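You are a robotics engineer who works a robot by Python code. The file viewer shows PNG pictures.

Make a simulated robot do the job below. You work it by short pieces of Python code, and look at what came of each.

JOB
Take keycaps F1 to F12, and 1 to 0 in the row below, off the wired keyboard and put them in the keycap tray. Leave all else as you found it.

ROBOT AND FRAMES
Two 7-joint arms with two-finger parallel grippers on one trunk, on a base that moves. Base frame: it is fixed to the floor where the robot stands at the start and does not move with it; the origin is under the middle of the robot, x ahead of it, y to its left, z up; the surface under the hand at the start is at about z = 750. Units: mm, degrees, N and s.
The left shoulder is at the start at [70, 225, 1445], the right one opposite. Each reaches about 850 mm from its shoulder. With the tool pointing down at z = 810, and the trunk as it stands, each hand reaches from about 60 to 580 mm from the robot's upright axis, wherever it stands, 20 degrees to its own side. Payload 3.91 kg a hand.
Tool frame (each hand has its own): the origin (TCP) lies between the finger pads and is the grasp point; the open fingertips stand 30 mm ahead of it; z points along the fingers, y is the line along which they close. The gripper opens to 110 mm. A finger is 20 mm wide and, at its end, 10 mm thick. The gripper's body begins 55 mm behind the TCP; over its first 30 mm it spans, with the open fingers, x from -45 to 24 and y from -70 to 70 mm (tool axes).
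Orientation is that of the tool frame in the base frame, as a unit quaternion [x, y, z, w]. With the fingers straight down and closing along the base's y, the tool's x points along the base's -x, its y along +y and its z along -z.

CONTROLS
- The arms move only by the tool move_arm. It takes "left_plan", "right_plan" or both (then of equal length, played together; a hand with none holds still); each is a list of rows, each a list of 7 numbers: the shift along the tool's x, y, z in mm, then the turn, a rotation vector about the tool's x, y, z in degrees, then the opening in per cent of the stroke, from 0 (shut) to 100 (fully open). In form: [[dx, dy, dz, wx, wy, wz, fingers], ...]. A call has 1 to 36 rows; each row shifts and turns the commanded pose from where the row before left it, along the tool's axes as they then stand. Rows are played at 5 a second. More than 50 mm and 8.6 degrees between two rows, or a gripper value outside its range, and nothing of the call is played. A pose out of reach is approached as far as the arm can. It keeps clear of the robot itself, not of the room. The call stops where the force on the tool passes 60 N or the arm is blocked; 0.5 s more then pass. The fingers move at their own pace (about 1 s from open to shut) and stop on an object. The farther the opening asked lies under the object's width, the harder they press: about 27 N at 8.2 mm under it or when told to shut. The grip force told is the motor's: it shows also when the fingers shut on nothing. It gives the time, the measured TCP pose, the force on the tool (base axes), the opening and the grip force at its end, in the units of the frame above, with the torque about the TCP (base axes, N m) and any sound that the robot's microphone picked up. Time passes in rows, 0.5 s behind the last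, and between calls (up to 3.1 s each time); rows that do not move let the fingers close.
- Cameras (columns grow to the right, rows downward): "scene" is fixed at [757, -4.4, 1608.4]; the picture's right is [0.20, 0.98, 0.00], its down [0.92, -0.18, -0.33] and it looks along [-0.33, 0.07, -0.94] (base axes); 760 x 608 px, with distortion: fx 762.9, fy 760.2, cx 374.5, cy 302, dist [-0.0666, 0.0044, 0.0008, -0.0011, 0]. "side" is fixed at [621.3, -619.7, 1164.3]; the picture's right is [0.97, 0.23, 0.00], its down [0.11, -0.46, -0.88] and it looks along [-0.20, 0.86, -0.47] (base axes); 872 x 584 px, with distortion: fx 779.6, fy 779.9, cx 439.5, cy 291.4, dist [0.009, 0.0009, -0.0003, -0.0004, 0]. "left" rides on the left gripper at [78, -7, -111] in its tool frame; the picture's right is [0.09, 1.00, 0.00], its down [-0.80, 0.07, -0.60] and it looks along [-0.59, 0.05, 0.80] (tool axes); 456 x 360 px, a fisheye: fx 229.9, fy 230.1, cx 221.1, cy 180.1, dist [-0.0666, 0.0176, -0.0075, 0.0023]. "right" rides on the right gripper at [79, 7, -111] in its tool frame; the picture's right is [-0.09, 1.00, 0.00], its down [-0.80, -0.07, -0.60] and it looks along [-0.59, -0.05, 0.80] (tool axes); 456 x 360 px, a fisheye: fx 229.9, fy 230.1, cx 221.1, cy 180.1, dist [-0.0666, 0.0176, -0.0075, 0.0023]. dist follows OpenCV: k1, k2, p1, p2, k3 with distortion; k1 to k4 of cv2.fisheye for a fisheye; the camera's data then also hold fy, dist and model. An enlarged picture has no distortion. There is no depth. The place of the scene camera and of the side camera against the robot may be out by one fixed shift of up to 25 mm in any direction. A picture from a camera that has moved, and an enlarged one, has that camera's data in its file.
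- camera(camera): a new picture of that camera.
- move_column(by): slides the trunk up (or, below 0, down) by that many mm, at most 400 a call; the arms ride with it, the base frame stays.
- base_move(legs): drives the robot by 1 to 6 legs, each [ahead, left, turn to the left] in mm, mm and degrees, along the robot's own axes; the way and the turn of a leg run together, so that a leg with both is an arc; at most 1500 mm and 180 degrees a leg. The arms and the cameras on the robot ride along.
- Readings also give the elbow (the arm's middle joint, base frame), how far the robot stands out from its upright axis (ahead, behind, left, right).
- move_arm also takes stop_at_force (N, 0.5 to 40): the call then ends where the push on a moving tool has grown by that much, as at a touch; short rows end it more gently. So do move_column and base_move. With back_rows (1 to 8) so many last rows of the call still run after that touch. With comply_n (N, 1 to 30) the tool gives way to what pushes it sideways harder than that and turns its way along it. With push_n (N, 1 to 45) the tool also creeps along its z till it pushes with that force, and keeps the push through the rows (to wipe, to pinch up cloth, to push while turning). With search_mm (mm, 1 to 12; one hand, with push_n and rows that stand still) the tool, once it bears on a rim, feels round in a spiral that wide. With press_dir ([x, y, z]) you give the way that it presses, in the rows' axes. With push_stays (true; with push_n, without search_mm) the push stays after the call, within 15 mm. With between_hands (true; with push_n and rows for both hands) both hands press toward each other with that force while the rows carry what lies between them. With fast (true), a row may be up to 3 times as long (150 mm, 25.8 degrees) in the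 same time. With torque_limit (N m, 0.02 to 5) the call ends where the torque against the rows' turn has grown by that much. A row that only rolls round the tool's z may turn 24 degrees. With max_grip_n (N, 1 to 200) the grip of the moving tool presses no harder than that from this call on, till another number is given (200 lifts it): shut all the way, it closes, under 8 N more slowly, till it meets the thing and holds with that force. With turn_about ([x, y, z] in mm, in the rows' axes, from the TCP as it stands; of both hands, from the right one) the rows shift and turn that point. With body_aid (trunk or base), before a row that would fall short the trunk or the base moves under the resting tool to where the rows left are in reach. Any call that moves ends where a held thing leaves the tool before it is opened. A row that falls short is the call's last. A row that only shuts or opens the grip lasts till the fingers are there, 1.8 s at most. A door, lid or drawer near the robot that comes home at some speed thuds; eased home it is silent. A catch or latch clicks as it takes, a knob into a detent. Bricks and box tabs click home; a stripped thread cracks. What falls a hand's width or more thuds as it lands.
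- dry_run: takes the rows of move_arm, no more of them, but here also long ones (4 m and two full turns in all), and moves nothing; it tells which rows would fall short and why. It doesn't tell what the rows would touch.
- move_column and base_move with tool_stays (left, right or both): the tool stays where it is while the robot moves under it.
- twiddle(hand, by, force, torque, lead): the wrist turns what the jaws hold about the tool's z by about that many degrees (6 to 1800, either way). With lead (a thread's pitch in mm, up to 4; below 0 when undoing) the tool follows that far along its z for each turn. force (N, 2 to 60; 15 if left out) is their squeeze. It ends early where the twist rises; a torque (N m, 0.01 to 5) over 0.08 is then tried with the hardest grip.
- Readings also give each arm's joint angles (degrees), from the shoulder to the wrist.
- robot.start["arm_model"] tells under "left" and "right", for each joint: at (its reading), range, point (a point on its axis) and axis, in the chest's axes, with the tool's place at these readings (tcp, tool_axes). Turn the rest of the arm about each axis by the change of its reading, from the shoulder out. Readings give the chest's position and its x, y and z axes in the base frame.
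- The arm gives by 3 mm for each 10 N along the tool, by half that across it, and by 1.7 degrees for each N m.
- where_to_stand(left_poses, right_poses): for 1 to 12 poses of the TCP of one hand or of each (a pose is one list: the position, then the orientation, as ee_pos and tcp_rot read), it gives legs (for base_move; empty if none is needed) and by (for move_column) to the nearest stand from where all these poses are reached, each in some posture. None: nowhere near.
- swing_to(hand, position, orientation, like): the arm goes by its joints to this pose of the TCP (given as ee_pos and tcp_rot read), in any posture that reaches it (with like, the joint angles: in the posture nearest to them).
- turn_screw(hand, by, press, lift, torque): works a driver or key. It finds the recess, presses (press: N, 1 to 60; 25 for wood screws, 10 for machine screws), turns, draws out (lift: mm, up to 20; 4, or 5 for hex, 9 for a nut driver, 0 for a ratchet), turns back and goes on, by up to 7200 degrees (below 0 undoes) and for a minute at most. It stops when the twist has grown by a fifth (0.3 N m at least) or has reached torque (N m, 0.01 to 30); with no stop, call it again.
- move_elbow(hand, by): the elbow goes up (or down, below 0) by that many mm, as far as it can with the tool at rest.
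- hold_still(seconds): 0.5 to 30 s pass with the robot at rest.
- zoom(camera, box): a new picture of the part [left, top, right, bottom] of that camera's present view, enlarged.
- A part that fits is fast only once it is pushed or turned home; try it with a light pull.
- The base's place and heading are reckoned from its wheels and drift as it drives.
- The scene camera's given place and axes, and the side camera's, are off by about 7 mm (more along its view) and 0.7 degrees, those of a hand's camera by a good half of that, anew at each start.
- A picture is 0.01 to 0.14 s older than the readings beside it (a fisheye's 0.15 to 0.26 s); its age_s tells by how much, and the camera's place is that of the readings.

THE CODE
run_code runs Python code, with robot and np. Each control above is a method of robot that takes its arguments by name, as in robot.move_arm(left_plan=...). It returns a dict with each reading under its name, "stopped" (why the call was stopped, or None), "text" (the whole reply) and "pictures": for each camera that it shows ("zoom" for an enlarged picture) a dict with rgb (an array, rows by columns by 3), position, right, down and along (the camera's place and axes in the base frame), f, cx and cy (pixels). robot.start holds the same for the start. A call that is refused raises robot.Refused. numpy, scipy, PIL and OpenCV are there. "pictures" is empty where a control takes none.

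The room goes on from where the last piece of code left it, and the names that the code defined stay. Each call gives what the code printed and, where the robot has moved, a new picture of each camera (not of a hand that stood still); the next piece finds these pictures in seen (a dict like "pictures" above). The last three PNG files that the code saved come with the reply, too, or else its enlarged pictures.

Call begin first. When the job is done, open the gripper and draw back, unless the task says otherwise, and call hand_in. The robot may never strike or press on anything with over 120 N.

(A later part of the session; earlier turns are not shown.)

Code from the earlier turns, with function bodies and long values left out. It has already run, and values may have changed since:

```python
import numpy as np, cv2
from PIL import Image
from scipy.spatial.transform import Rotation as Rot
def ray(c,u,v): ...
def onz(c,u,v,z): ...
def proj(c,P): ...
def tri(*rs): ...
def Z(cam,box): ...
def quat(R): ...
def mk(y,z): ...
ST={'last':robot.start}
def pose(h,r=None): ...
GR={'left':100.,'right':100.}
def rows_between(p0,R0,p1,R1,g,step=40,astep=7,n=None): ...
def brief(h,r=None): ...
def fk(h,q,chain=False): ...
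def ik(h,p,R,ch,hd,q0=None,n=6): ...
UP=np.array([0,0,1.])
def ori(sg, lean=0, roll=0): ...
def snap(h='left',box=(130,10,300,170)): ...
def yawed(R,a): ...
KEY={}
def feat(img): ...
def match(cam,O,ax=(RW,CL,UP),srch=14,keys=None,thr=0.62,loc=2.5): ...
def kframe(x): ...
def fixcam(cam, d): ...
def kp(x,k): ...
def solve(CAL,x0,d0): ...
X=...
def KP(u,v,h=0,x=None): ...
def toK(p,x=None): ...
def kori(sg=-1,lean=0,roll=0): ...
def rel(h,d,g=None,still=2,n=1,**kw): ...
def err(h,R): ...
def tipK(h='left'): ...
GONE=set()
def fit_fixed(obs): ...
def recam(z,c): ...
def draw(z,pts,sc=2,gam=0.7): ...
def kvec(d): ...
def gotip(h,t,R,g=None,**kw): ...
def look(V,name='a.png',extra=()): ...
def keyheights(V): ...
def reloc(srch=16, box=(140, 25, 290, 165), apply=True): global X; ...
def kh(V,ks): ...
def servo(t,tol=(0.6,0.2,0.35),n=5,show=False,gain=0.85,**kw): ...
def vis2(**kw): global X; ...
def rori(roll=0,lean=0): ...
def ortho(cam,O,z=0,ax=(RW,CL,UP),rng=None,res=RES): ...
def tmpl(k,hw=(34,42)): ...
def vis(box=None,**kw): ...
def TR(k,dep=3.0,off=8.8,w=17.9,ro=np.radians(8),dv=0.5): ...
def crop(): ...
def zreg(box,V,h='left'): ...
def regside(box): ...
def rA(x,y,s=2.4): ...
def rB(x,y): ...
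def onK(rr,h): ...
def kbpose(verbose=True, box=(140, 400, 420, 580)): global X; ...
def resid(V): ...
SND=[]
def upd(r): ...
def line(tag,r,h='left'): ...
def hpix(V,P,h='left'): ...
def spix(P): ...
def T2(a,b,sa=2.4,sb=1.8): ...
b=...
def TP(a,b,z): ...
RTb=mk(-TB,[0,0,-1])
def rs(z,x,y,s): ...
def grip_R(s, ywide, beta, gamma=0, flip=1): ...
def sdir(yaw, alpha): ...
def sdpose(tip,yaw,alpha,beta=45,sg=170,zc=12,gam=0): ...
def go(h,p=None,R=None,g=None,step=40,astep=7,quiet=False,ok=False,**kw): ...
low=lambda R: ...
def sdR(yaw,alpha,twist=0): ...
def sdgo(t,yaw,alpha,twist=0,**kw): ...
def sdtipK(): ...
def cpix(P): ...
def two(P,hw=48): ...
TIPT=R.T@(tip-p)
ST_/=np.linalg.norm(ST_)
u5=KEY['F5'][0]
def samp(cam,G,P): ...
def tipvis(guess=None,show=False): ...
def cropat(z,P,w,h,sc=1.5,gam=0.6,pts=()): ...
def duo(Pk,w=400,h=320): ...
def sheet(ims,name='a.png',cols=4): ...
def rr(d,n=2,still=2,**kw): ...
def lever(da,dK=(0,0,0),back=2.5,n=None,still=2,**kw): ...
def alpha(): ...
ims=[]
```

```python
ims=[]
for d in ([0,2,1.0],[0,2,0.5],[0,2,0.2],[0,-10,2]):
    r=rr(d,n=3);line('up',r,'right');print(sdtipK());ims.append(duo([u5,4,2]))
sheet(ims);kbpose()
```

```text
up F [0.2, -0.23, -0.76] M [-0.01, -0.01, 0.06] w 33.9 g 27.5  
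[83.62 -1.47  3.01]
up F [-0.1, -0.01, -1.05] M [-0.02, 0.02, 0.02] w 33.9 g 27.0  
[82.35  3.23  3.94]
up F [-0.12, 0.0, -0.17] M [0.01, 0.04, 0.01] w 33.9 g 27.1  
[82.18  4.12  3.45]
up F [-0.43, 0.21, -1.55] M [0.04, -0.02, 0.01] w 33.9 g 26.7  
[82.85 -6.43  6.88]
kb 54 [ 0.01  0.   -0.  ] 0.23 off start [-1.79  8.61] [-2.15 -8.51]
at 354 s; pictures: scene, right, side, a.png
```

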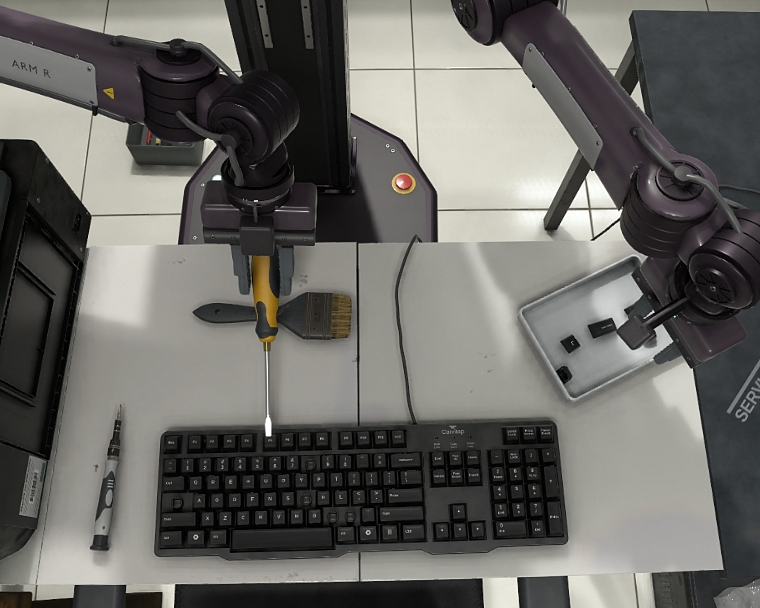

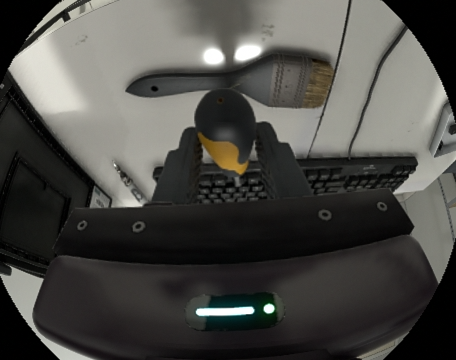

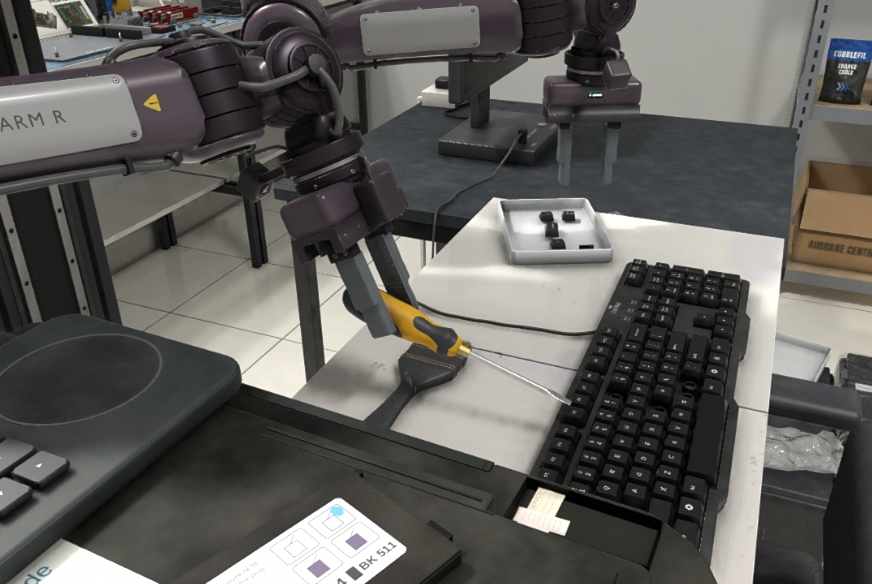

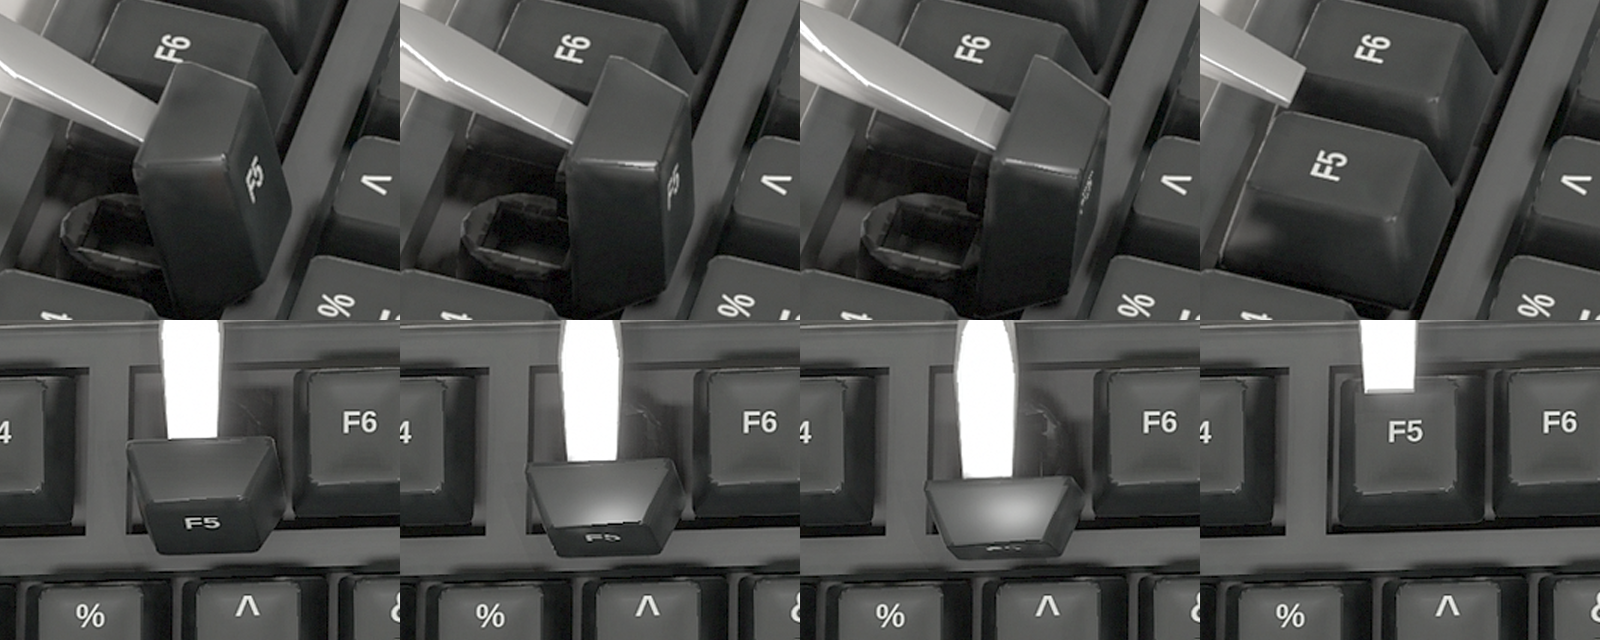

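```python
t,q=tipvis(show=True)
rr([0,-12,4],n=3,still=0)
r=upd(robot.move_column(by=20));brief('left');print(r['chest position'])
kbpose()
LEAN=5
RI=rori(0,LEAN)
go('left',[600,200,850],yawed(RI,30),g=24);go('left',KP(270,5,60),RI);print(ST['last']['left_joint angles'],ST['last']['left_elbow'])
sdgo([u5,-14,-2],0,20,step=5);rel('right',[0,0,0],still=3);t,q=tipvis(show=True)
p0,R0_=pose('left');tgt=KP(u5,6,18)-30*RI[:,2]
rows=rows_between(p0,R0_,tgt,RI,24,step=30)+rows_between(tgt,RI,tgt-[0,0,17],RI,24)
print(robot.dry_run(left_plan=rows)['text'])
```

```text
tip [81.24 -5.62  8.06] model [82.85 -6.43  6.88] q 72 83
left t 356.1 p [561.8, 329.3, 867.0] F [-1.0, 0.3, 0.9] M [0.0, 0.0, 0.01] w 42.2 g 0.0 stop None
[74.4, -12.7, 1325.0]
kb 54 [ 0. -0. -0.] 0.23 off start [-1.79  8.61] [-2.15 -8.51]
left t 359.2 p [600.0, 200.1, 849.6] F [-1.4, -0.2, -0.3] M [-0.01, 0.01, 0.01] w 26.1 g 0.1 stop None
left t 360.8 p [627.0, 84.4, 834.9] F [-0.2, -0.2, 0.0] M [0.02, -0.02, 0.05] w 26.1 g 0.0 stop None
[11.6, 1.5, -0.3, 80.0, -20.3, -86.5, 23.0] [267.0, 185.5, 1037.4]
right t 362.3 p [413.5, -72.8, 847.3] F [0.1, 0.6, -0.5] M [-0.02, 0.02, -0.03] w 33.9 g 27.1 stop None
tip [ 80.28 -13.29  -1.2 ] model [ 82.35 -15.24  -3.13] q 72 53
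every row is in reach
at 363 s; pictures: scene, right, left, side, 623_zoom.png, 628_zoom.png, 629_zoom.png
```

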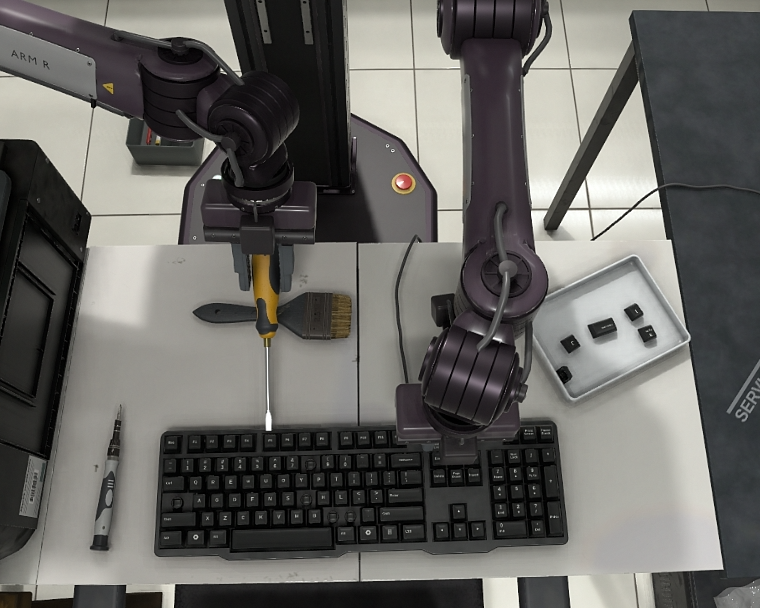

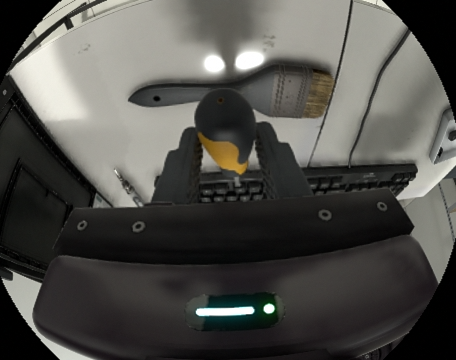

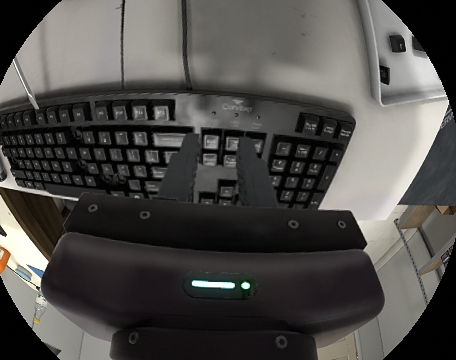

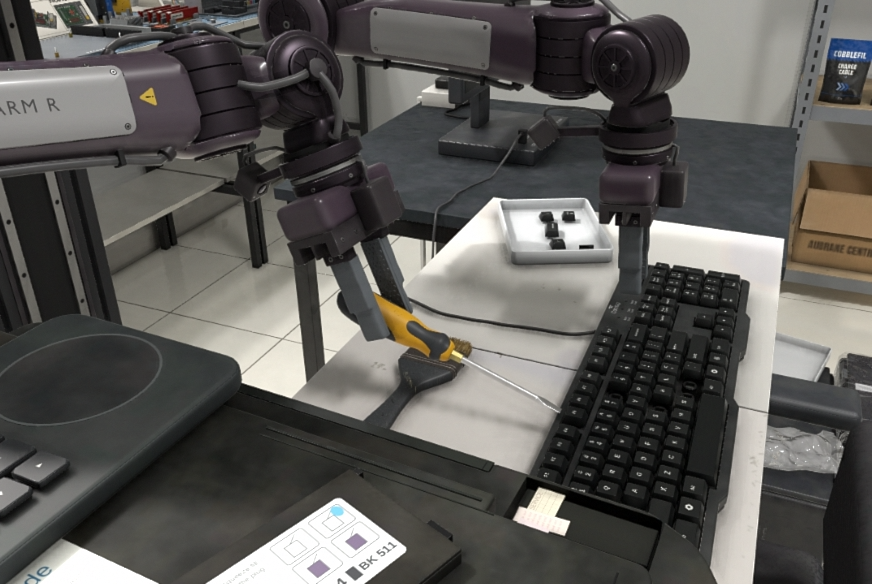

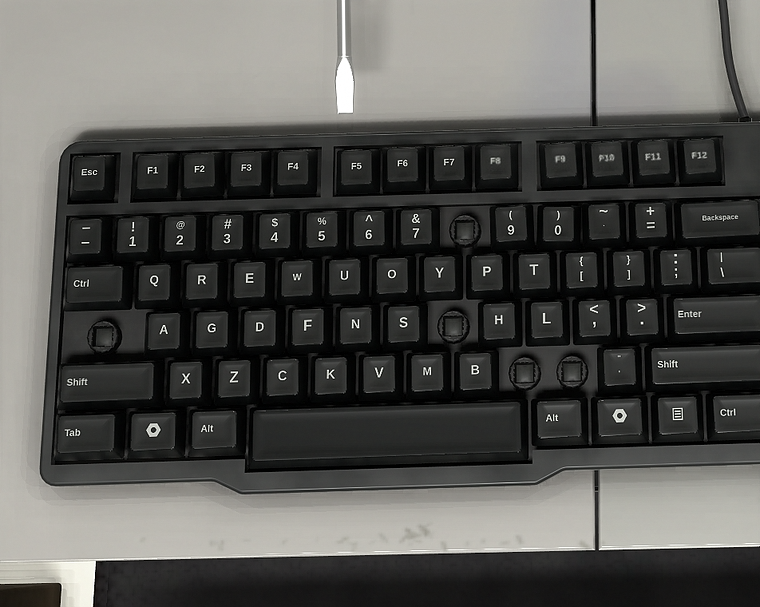

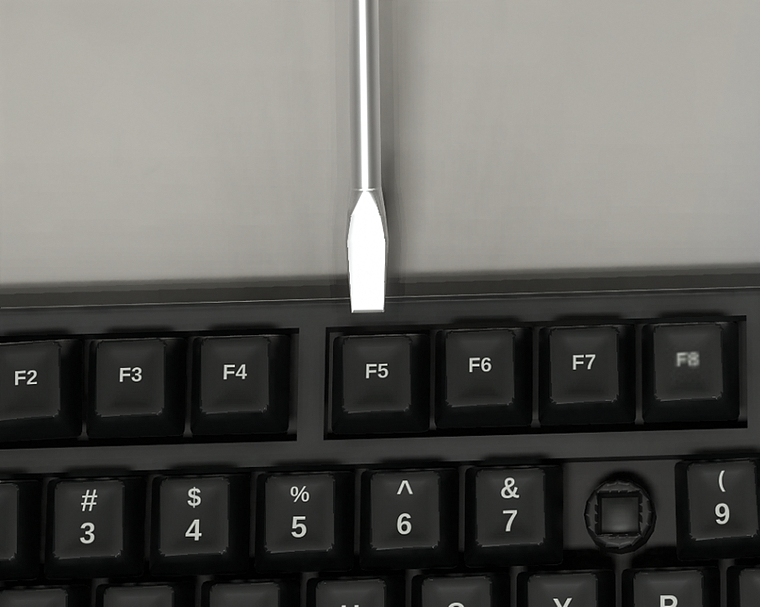

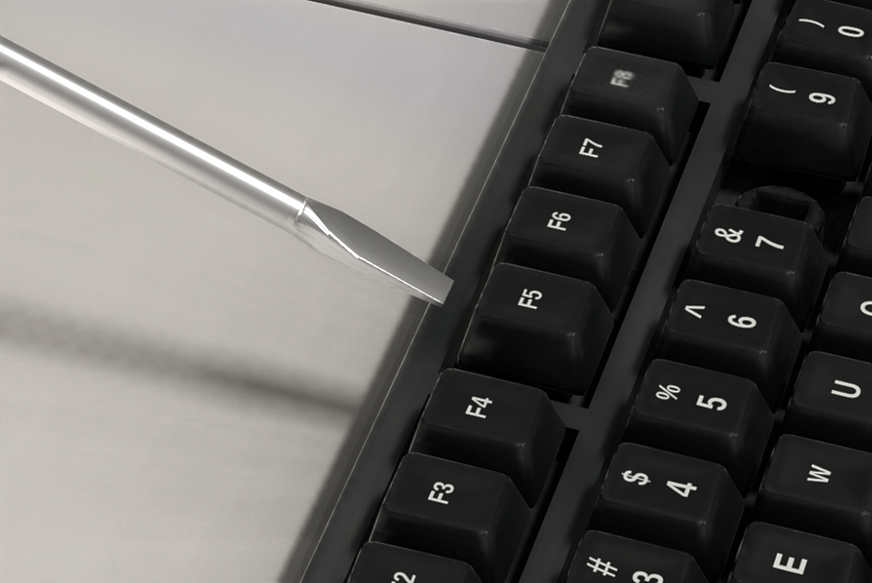

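```python
p,R=pose('right');TIPT=TIPT+R.T@kvec([-1.6,1.2,1.4])
SDS={}   # believed true tip (K coords) and shaft angle
def sdpath(wps,still=1,mm=1.2,deg=2.0,**kw):
    # wps: (u,v,h,alpha) of the blade's tip, run from the believed true state
    p,R=pose('right');Rk=R.copy();ax=kframe(X)[1][0].copy();ax/=np.linalg.norm(ax)
    cur=np.r_[SDS['t'],SDS['a']];rows=[]
    for w in wps:
        w=np.array(w,float);d=w-cur;n=int(max(1,np.ceil(np.linalg.norm(d[:3])/mm),np.ceil(abs(d[3])/deg)))
        for i in range(n):
            rv=Rk.T@ax*(d[3]/n)
            rows.append([*map(float,Rk.T@kvec(d[:3])/n),*map(float,rv),0.]);Rk=Rk@Rot.from_rotvec(rv,degrees=True).as_matrix()
        cur=w
    rows+=[[0,0,0,0,0,0,0.]]*still
    for i in range(0,len(rows),36):
        r=upd(robot.move_arm(right_plan=rows[i:i+36],turn_about=[float(x) for x in TIPT],**kw))
        bad=[l for l in r['text'].split('\n') if 'out of reach' in l]
        if bad or r['stopped']: print(bad,r['stopped'],r['right_joint angles']);raise RuntimeError('short')
    SDS['t']=cur[:3].copy();SDS['a']=cur[3];return r
def sdalign(t,n=3,tol=(0.5,0.4,0.5)):
    for i in range(n):
        m,q=tipvis(show=True);assert q>30,q
        SDS['t']=m;d=np.array(t)-m
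        if np.all(np.abs(d)<tol) or i==n-1: break
        rr(d*0.85,still=3)
    return m
VW=-11.7;SDS['a']=alpha()
sdalign([u5,VW-2.2,-2.5]);ims=[]
sdpath([(u5,VW-2.0,-2.5,44)],deg=3,still=2);ims.append(duo([u5,-6,-3]));print(ST['last']['right_joint angles'])
r=sdpath([(u5,VW-1.8,-8.7,44),(u5,VW+0.6,-9.1,44),(u5,VW+1.7,-10.1,44),(u5,VW+2.6,-11.0,44)]);line('in',r,'right');ims.append(duo([u5,-6,-3]))
r=sdpath([(u5,VW+2.8,-9.9,32),(u5,VW+2.9,-8.0,18)]);line('lev',r,'right');ims.append(duo([u5,-6,-3]))
r=sdpath([(u5,VW+3.4,-5.5,18)]);ims.append(duo([u5,-6,-3]))
sheet(ims);kbpose()
```

```text
tip [ 80.17 -13.22  -1.06] model [ 80.75 -14.04  -1.73] q 72 52
tip [ 82.21 -14.18  -1.77] model [ 81.21 -13.71  -1.93] q 72 43
tip [ 82.57 -14.08  -3.36] model [ 82.24 -14.17  -2.74] q 72 48
[5.9, -3.3, -37.6, 97.8, -2.1, -107.0, 38.3]
in F [0.6, 0.2, -0.6] M [-0.01, -0.03, 0.01] w 33.9 g 27.2  
lev F [0.2, 0.3, -0.7] M [0.0, -0.02, 0.01] w 33.9 g 27.1  
kb 53 [ 0.14 -0.05  0.02] 0.68 off start [-1.81  8.76] [-2.18 -8.51]
at 375 s; pictures: scene, right, side, a.png
```

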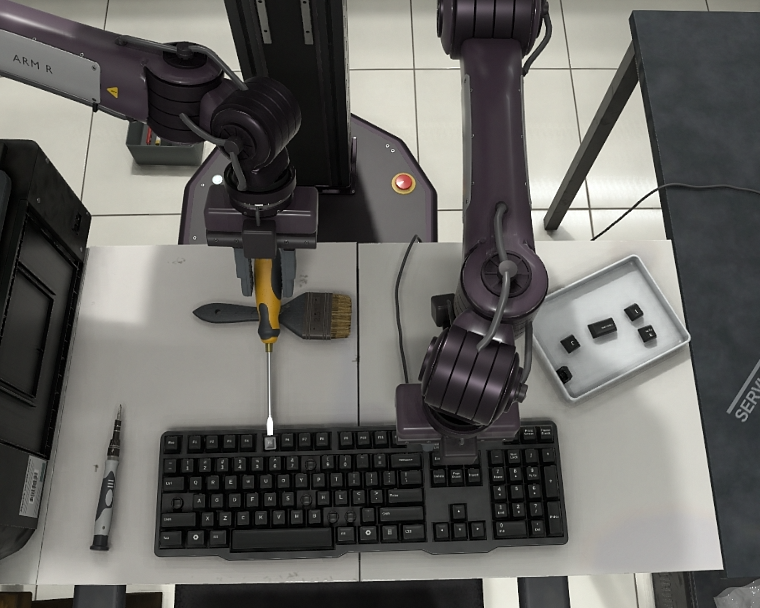

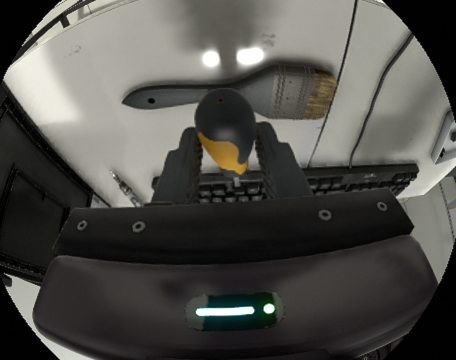

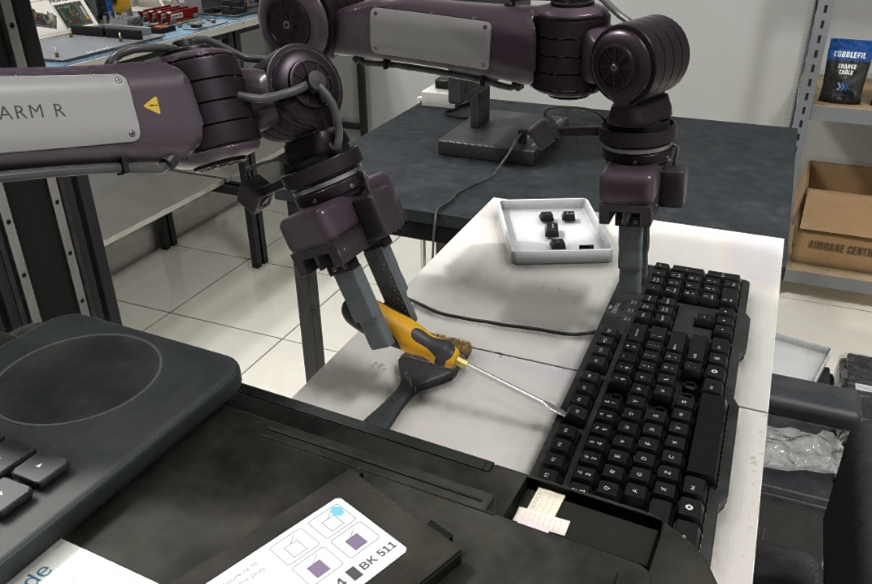

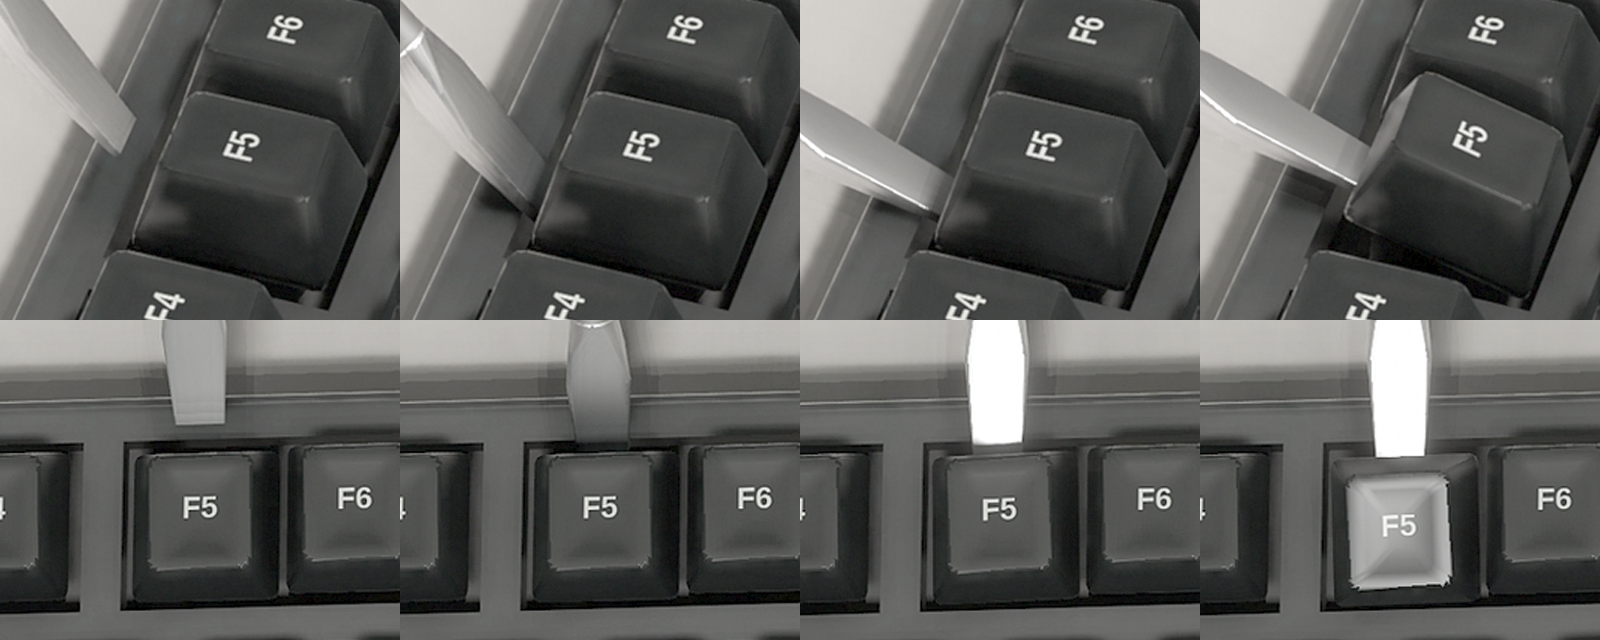

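```python
ARC=[(4.0,-4.2),(5.0,-2.5),(6.5,-0.7),(8.2,0.9),(10.1,2.3),(12.1,3.3),(14.1,3.8)]
r=sdpath([(u5,VW+a,b,18) for a,b in ARC],still=2);ims=[duo([u5,3,2])]
GONE.add('F5')
RI=rori(0,LEAN)
gotip('left',[u5+60,5,28],RI,g=24,step=30);gotip('left',[u5,5,18],RI,step=15);rel('left',[0,0,0],still=3);print(ST['last']['left_joint angles'])
V=vis(show=True)
ZA=zreg([180,100,265,185],V);ims.append(duo([u5,3,2]))
sheet(ims,cols=2);Image.fromarray(draw(ZA,[],2,0.6)).save('b.png')
```

```text
left t 380.3 p [602.2, -41.4, 832.9] F [-0.7, 0.0, 0.0] M [0.04, 0.0, -0.02] w 26.1 g 0.1 stop None
left t 381.9 p [595.1, -103.3, 822.6] F [0.1, 0.3, -0.4] M [0.02, 0.0, 0.0] w 26.1 g 0.0 stop None
[20.7, -6.2, -25.9, 65.6, -7.5, -82.1, 36.7]
vis [81.13  4.55 18.15] e [-1.08 -0.08 -0.86  0.05  0.29  0.02] 23 0.23
at 383 s; pictures: scene, right, left, side, a.png, b.png
```

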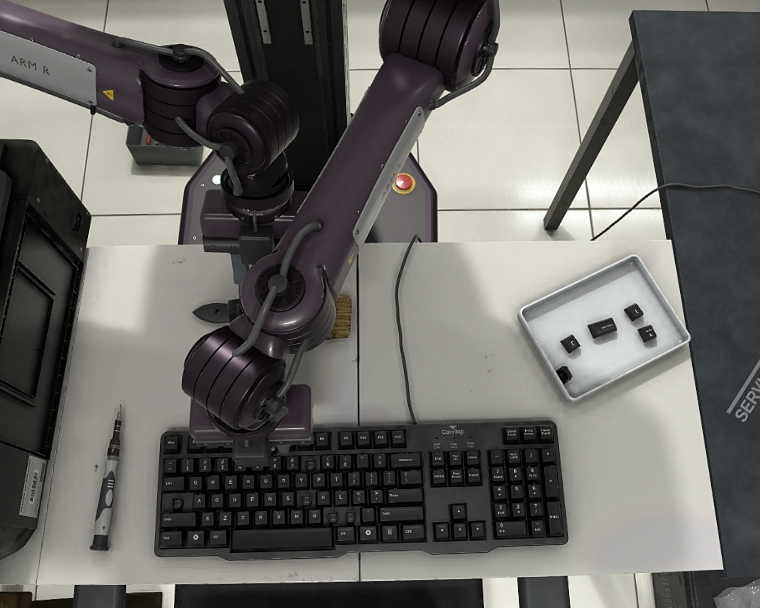

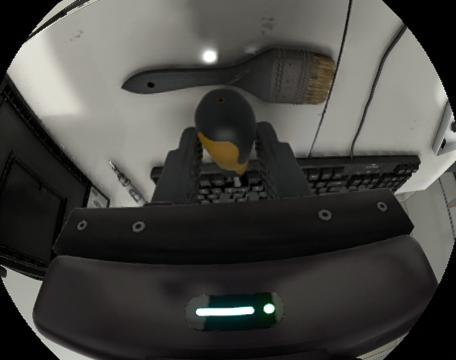

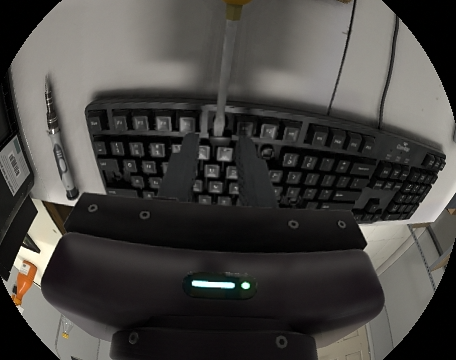

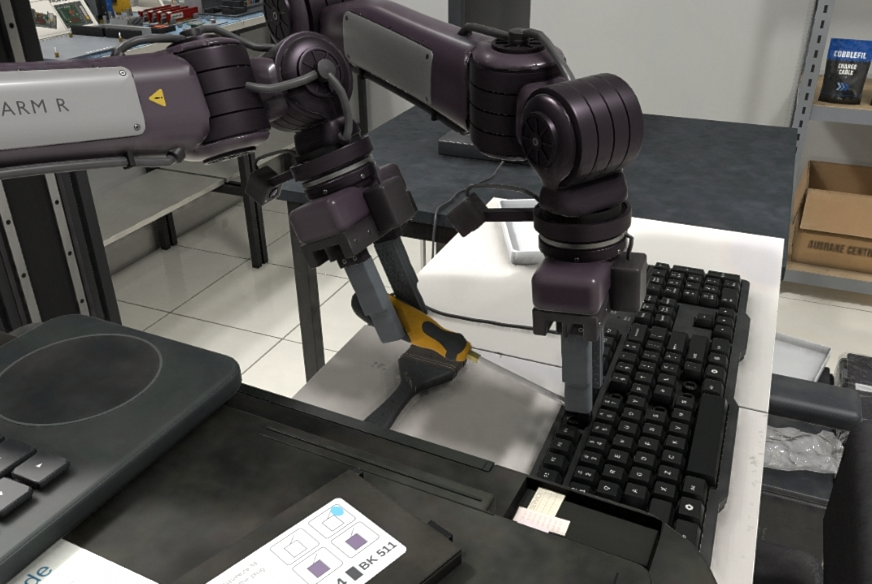

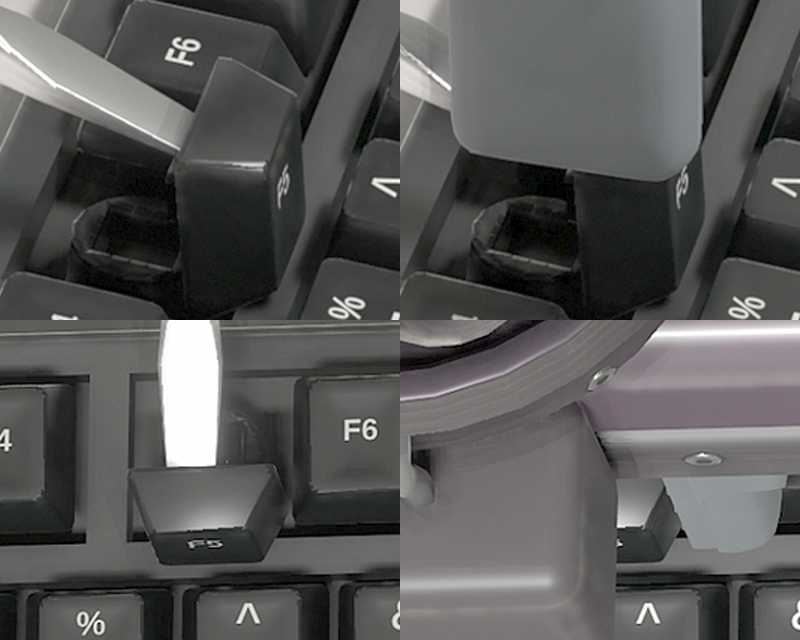

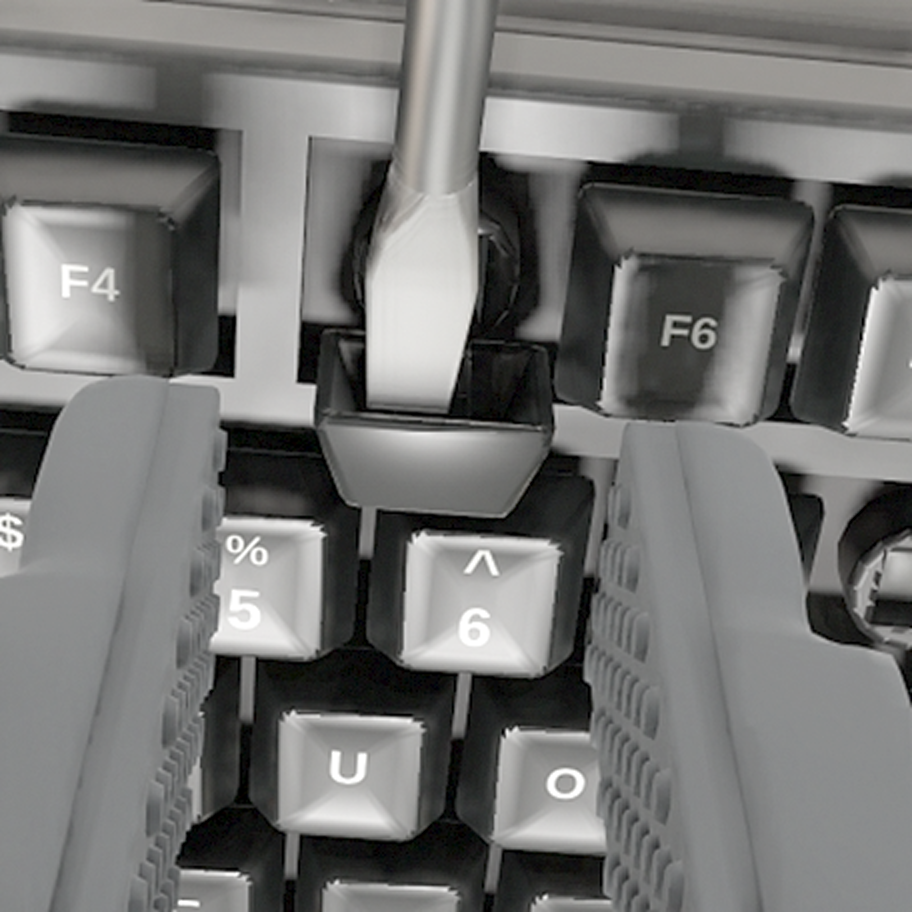

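```python
V=servo([u5+0.5,4.5,11],tol=(0.8,1,0.8),n=3,gain=0.8,show=True)
r=rel('left',kvec([0,0,2.5-V['tip'][2]]),n=5,still=2);V=vis(show=True);ims=[crop()]
GR['left']=0
r=upd(robot.move_arm(left_plan=[[0,0,0,0,0,0,0]],max_grip_n=5));line('close',r);ims.append(crop())
assert r['left_gripper_width']>14
r=sdpath([(u5,VW+6,5.5,18),(u5,VW-8,9,18)],mm=3,still=0);ims.append(crop())
r=rel('left',[0,0,28],n=7,still=1);line('lift',r);ims.append(crop())
sheet(ims,cols=2)
```

```text
servo [81.13  4.56 18.15] 23 0.23
  servo [81.11  4.05 13.74] 19 0.26
  servo [82.08  3.91 11.47] 18 0.26
vis [81.5   4.97  2.  ] e [-0.4  -2.    0.28 -0.03  0.26 -0.09] 17 0.28
close F [-0.13, 0.15, 0.36] M [0.02, 0.01, 0.0] w 17.1 g 6.6  
lift F [-0.1, -0.5, -0.5] M [0.02, 0.02, 0.02] w 17.1 g 6.9
at 392 s; pictures: scene, right, left, side, a.png
```

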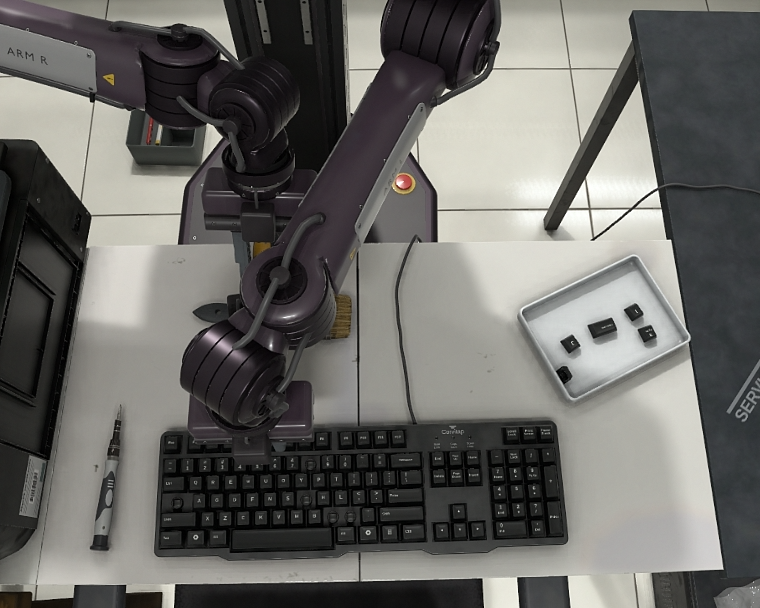

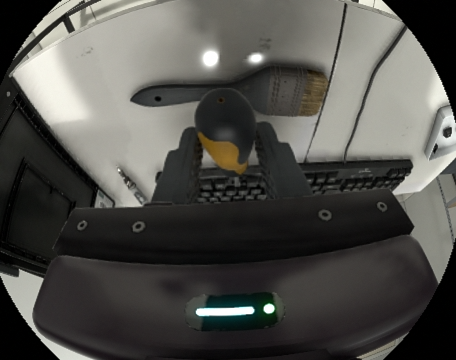

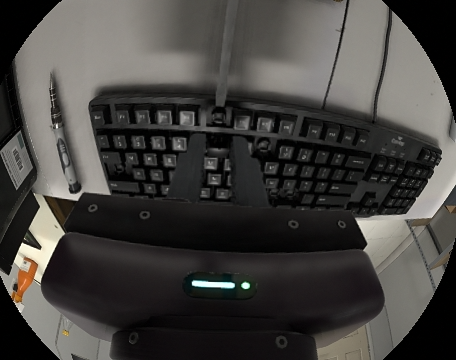

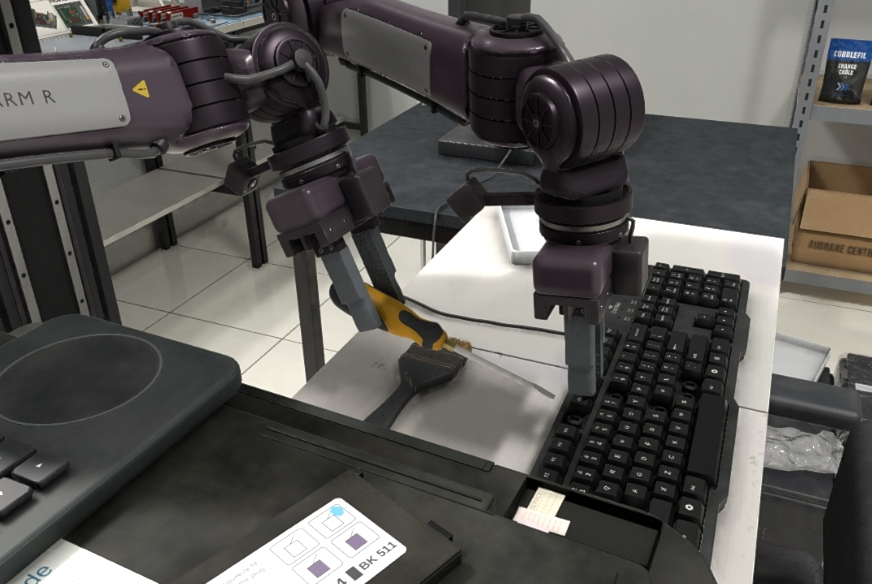

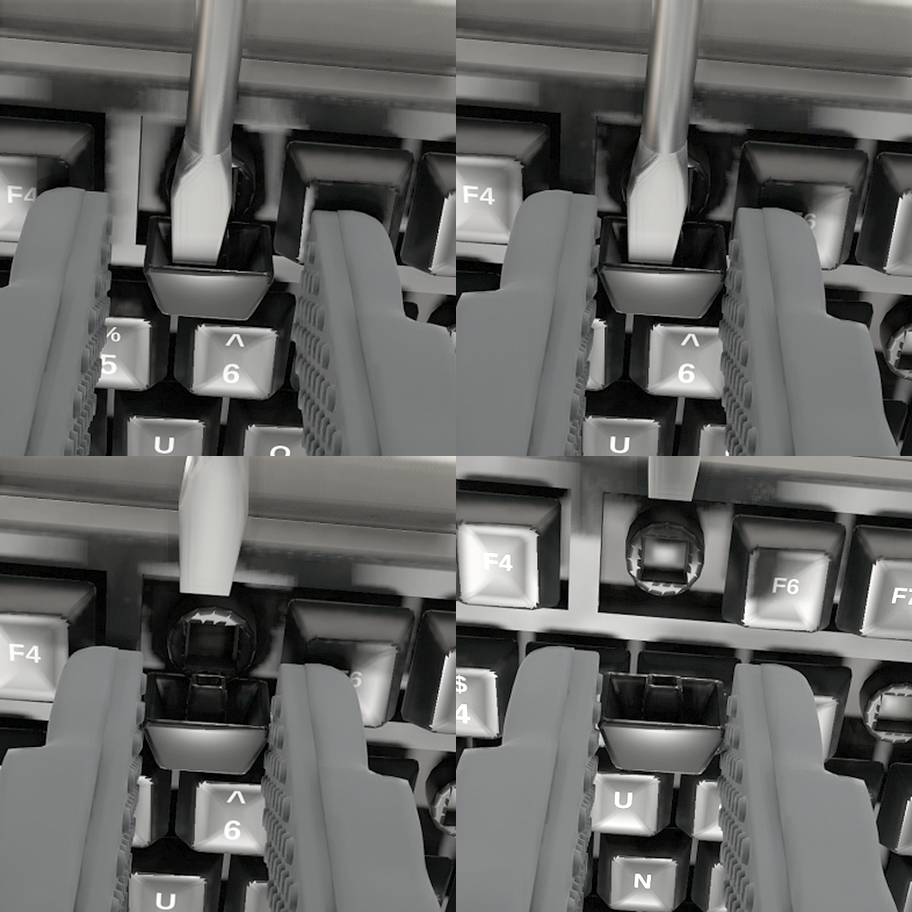

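```python
SLOTS=[(a,33,769.5) for a in (138,118,98,78,58,38,18)]+[(a,88,769.5) for a in (98,78,58,38)]+[(a,13,774) for a in (138,118,98,78,58,38,18)]+[(a,107,774) for a in (98,78,58,38,18)]
NS=[0];DONE=['8']
def multi(h,wps,g=None,step=40,astep=7,still=0):
    p,R=pose(h);rows=[]
    if g is not None: GR[h]=g
    for w in wps:
        p1,R1=np.array(w[0],float),w[1];rows+=rows_between(p,R,p1,R1,GR[h],w[2] if len(w)>2 else step,astep);p,R=p1,R1
    rows+=[[0,0,0,0,0,0,float(GR[h])]]*still
    for i in range(0,len(rows),36):
        r=upd(robot.move_arm(**{h+'_plan':rows[i:i+36]}))
        bad=[l for l in r['text'].split('\n') if 'out of reach' in l]
        if bad or r['stopped']: print(bad,r['stopped'],r[h+'_joint angles']);raise RuntimeError('short')
    return r
def deliver(k):
    a,b,z=SLOTS[NS[0]];p,R=pose('left')
    mid=KP(300,5,68)
    multi('left',[(np.r_[p[:2],max(p[2],835)],R),(mid,yawed(rori(0,0),45)),(TP(a,b,845),RTb),(TP(a,b,z+45),RTb,15)],step=30,still=1)
    r=ST['last'];assert r['left_gripper_width']>13 and r['left_grasp_force']>2,(r['left_gripper_width'],r['left_grasp_force'])
    r=go('left',TP(a,b,z+30),RTb,step=4,quiet=True,stop_at_force=4);assert not r['stopped'],r['stopped']
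    GR['left']=20.5;r=upd(robot.move_arm(left_plan=[[0,0,0,0,0,0,20.5]]*3))
    NS[0]+=1;DONE.append(k);GONE.add(k)
    multi('left',[(TP(a,b,850),RTb,20),(KP(350,10,72),yawed(rori(0,0),45))],g=20.5)
    GR['left']=24
    print('delivered',k,'slot',(a,b),'n',len(DONE))
def traypic(name='c.png'):
    Image.fromarray(draw(Z('side',[490,185,625,275]),[],1.2,0.8)).save(name)
deliver('F5');print(ST['last']['left_joint angles']);traypic()
```

```text
delivered F5 slot (138, 33) n 2
[14.0, 1.9, 8.0, 78.7, -2.3, -92.5, 41.3]
at 403 s; pictures: scene, left, side, c.png
```

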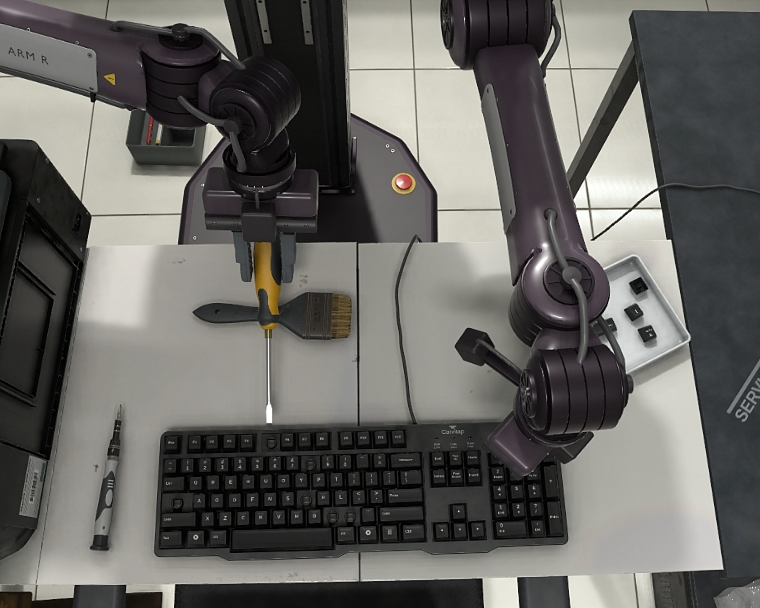

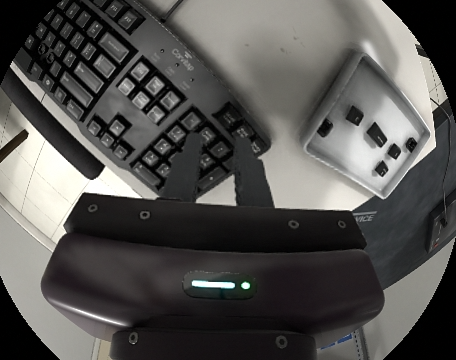

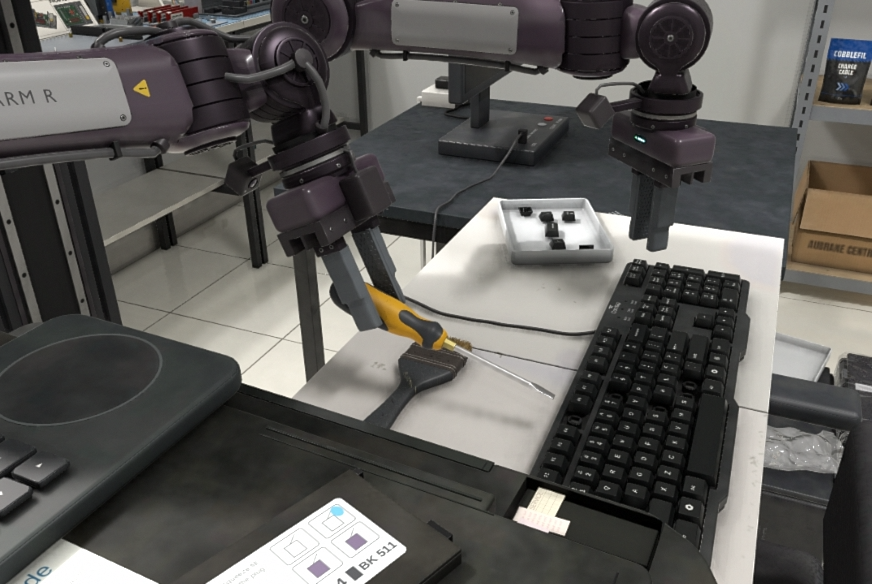

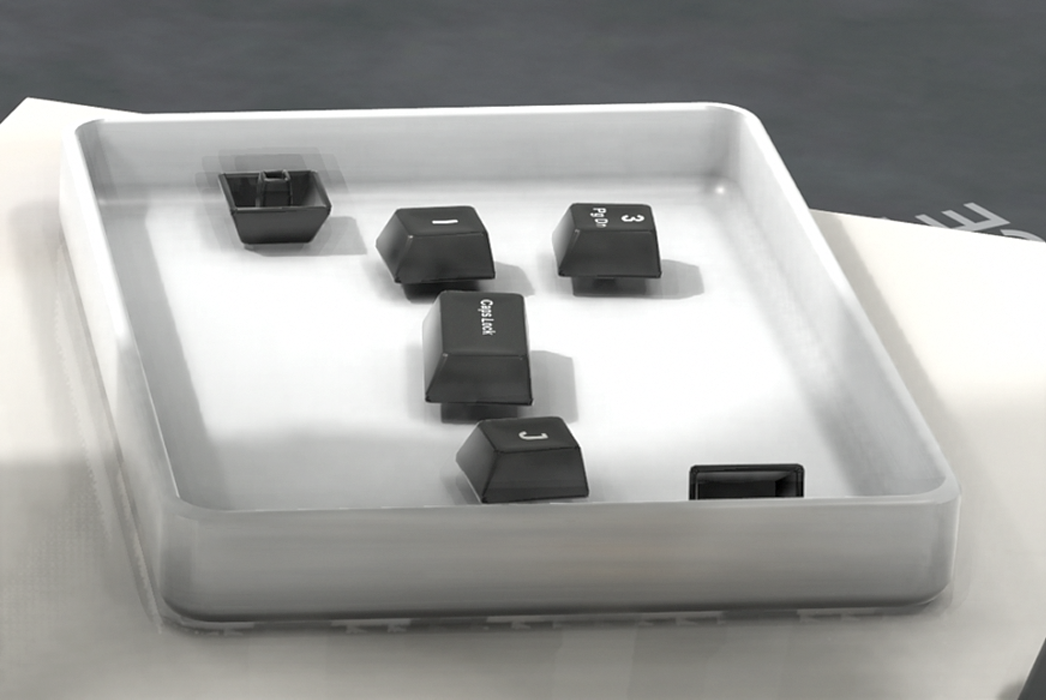

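```python
def sdR2(alpha,psi=0):
    R=sdR(0,alpha)
    if psi:
        s=sdir(0,alpha);n=np.cross(s,np.cross(UP,s));n/=np.linalg.norm(n)
        R=Rot.from_rotvec(n*psi,degrees=True).as_matrix()@R
    return R
def sdto(t,alpha,psi=0,**kw):
    R=sdR2(alpha,psi);r=go('right',KP(*t)-R@TIPT,R,quiet=True,**kw);SDS['t']=np.array(t,float);SDS['a']=alpha;return r
OFFS=[]
def pry(k,psi=0,du=0,arc=None,vw=None,ain=44,stop_early=False):
    global TIPT
    kbpose(False)
    u=KEY[k][0]+du;vw=vw if vw is not None else (-11.7 if k[0]=='F' else 13.3)+0.0027*(u-150)*0.5
    t0=sdtipK();n0=len(SND)
    sdto([u,min(t0[1],vw-6),max(t0[2],7)],20,psi,step=20);sdto([u,vw-2.8,-1.5],20,psi,step=4);rel('right',[0,0,0],still=2)
    m=sdalign([u,vw-2.2,-2.5],tol=(0.8,0.8,1.2));OFFS.append(m-sdtipK())
    sdpath([(u,vw-2.0,-2.5,ain)],deg=3,still=2)
    sdpath([(u,vw-1.8,-8.7,ain),(u,vw+0.6,-9.1,ain),(u,vw+1.7,-10.1,ain),(u,vw+2.7,-11.1,ain)]);ims=[duo([u,vw+5,-3])]
    sdpath([(u,vw+2.9,-9.9,32),(u,vw+3.0,-8.0,18),(u,vw+3.5,-5.5,18)]);ims.append(duo([u,vw+5,-3]))
    pops=sum(l.count('pop') for t_,l in SND[n0:]);print(k,'pops',pops)
    if not stop_early:
        arc=arc or ARC
        sdpath([(u,vw+a,b,18) for a,b in arc],still=2);ims.append(duo([u,vw+14,2]))
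    SDS['vw']=vw;GONE.add(k);return ims,pops
def pinch(k,dv=16.2,h=2.5,du=0.3,roll=0):
    u=KEY[k][0]+du;vw=SDS['vw'];RI=rori(roll,LEAN);v=vw+dv
    tp=lambda t:KP(*t)-30*RI[:,2]
    multi('left',[(tp([min(u+110,300),v+5,32]),RI),(tp([u+25,v,24]),RI,30),(tp([u,v,14]),RI,10)],g=24,still=3)
    V=servo([u,v,13],tol=(1.0,1.5,2.5),n=3,gain=0.85)
    d=np.array([u,v,h])-V['tip'];r=rel('left',kvec(d*[0.8,0.8,1]),n=5,still=2);V=vis();ims=[crop()]
    if abs(V['tip'][2]-h)>0.9: rel('left',kvec([0,0,h-V['tip'][2]]),still=2);V=vis()
    GR['left']=0
    r=upd(robot.move_arm(left_plan=[[0,0,0,0,0,0,0]],max_grip_n=5));print(k,'tip',V['tip'],'w',r['left_gripper_width'],r['left_grasp_force'])
    ims.append(crop());ST['ims']=ims
    assert r['left_gripper_width']>14
    t=SDS['t'];sdpath([(t[0],t[1]-8,t[2]+1.7,18),(t[0],t[1]-22,9,18)],mm=3,still=0)
    r=rel('left',[0,0,28],n=7,still=0);ims.append(crop())
    assert r['left_gripper_width']>14 and r['left_grasp_force']>2,(r['left_gripper_width'],r['left_grasp_force'])
    return ims
def strip(a,b):
    b=[cv2.resize(x,(320,320)) for x in b]
    a=[np.hstack([x[:320,40:360],x[320:,40:360]]) for x in a]
    return np.hstack(a[-2:]+b[-2:])
a,pops=pry('F6');sheet(a,'a.png',3)
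assert pops==1
b=pinch('F6');sheet(b,'b.png',3)
deliver('F6');traypic();kbpose()
```

```text
tip [ 99.45 -13.76   0.23] model [ 99.85 -13.19   0.08] q 72 32
tip [101.21 -13.82  -2.33] model [101.64 -12.72  -2.35] q 72 42
F6 pops 0
Traceback (most recent call last):
  File "code70", line 46, in <module>
    assert pops==1
           ^^^^^^^
AssertionError
at 419 s; pictures: scene, right, side, a.png
```

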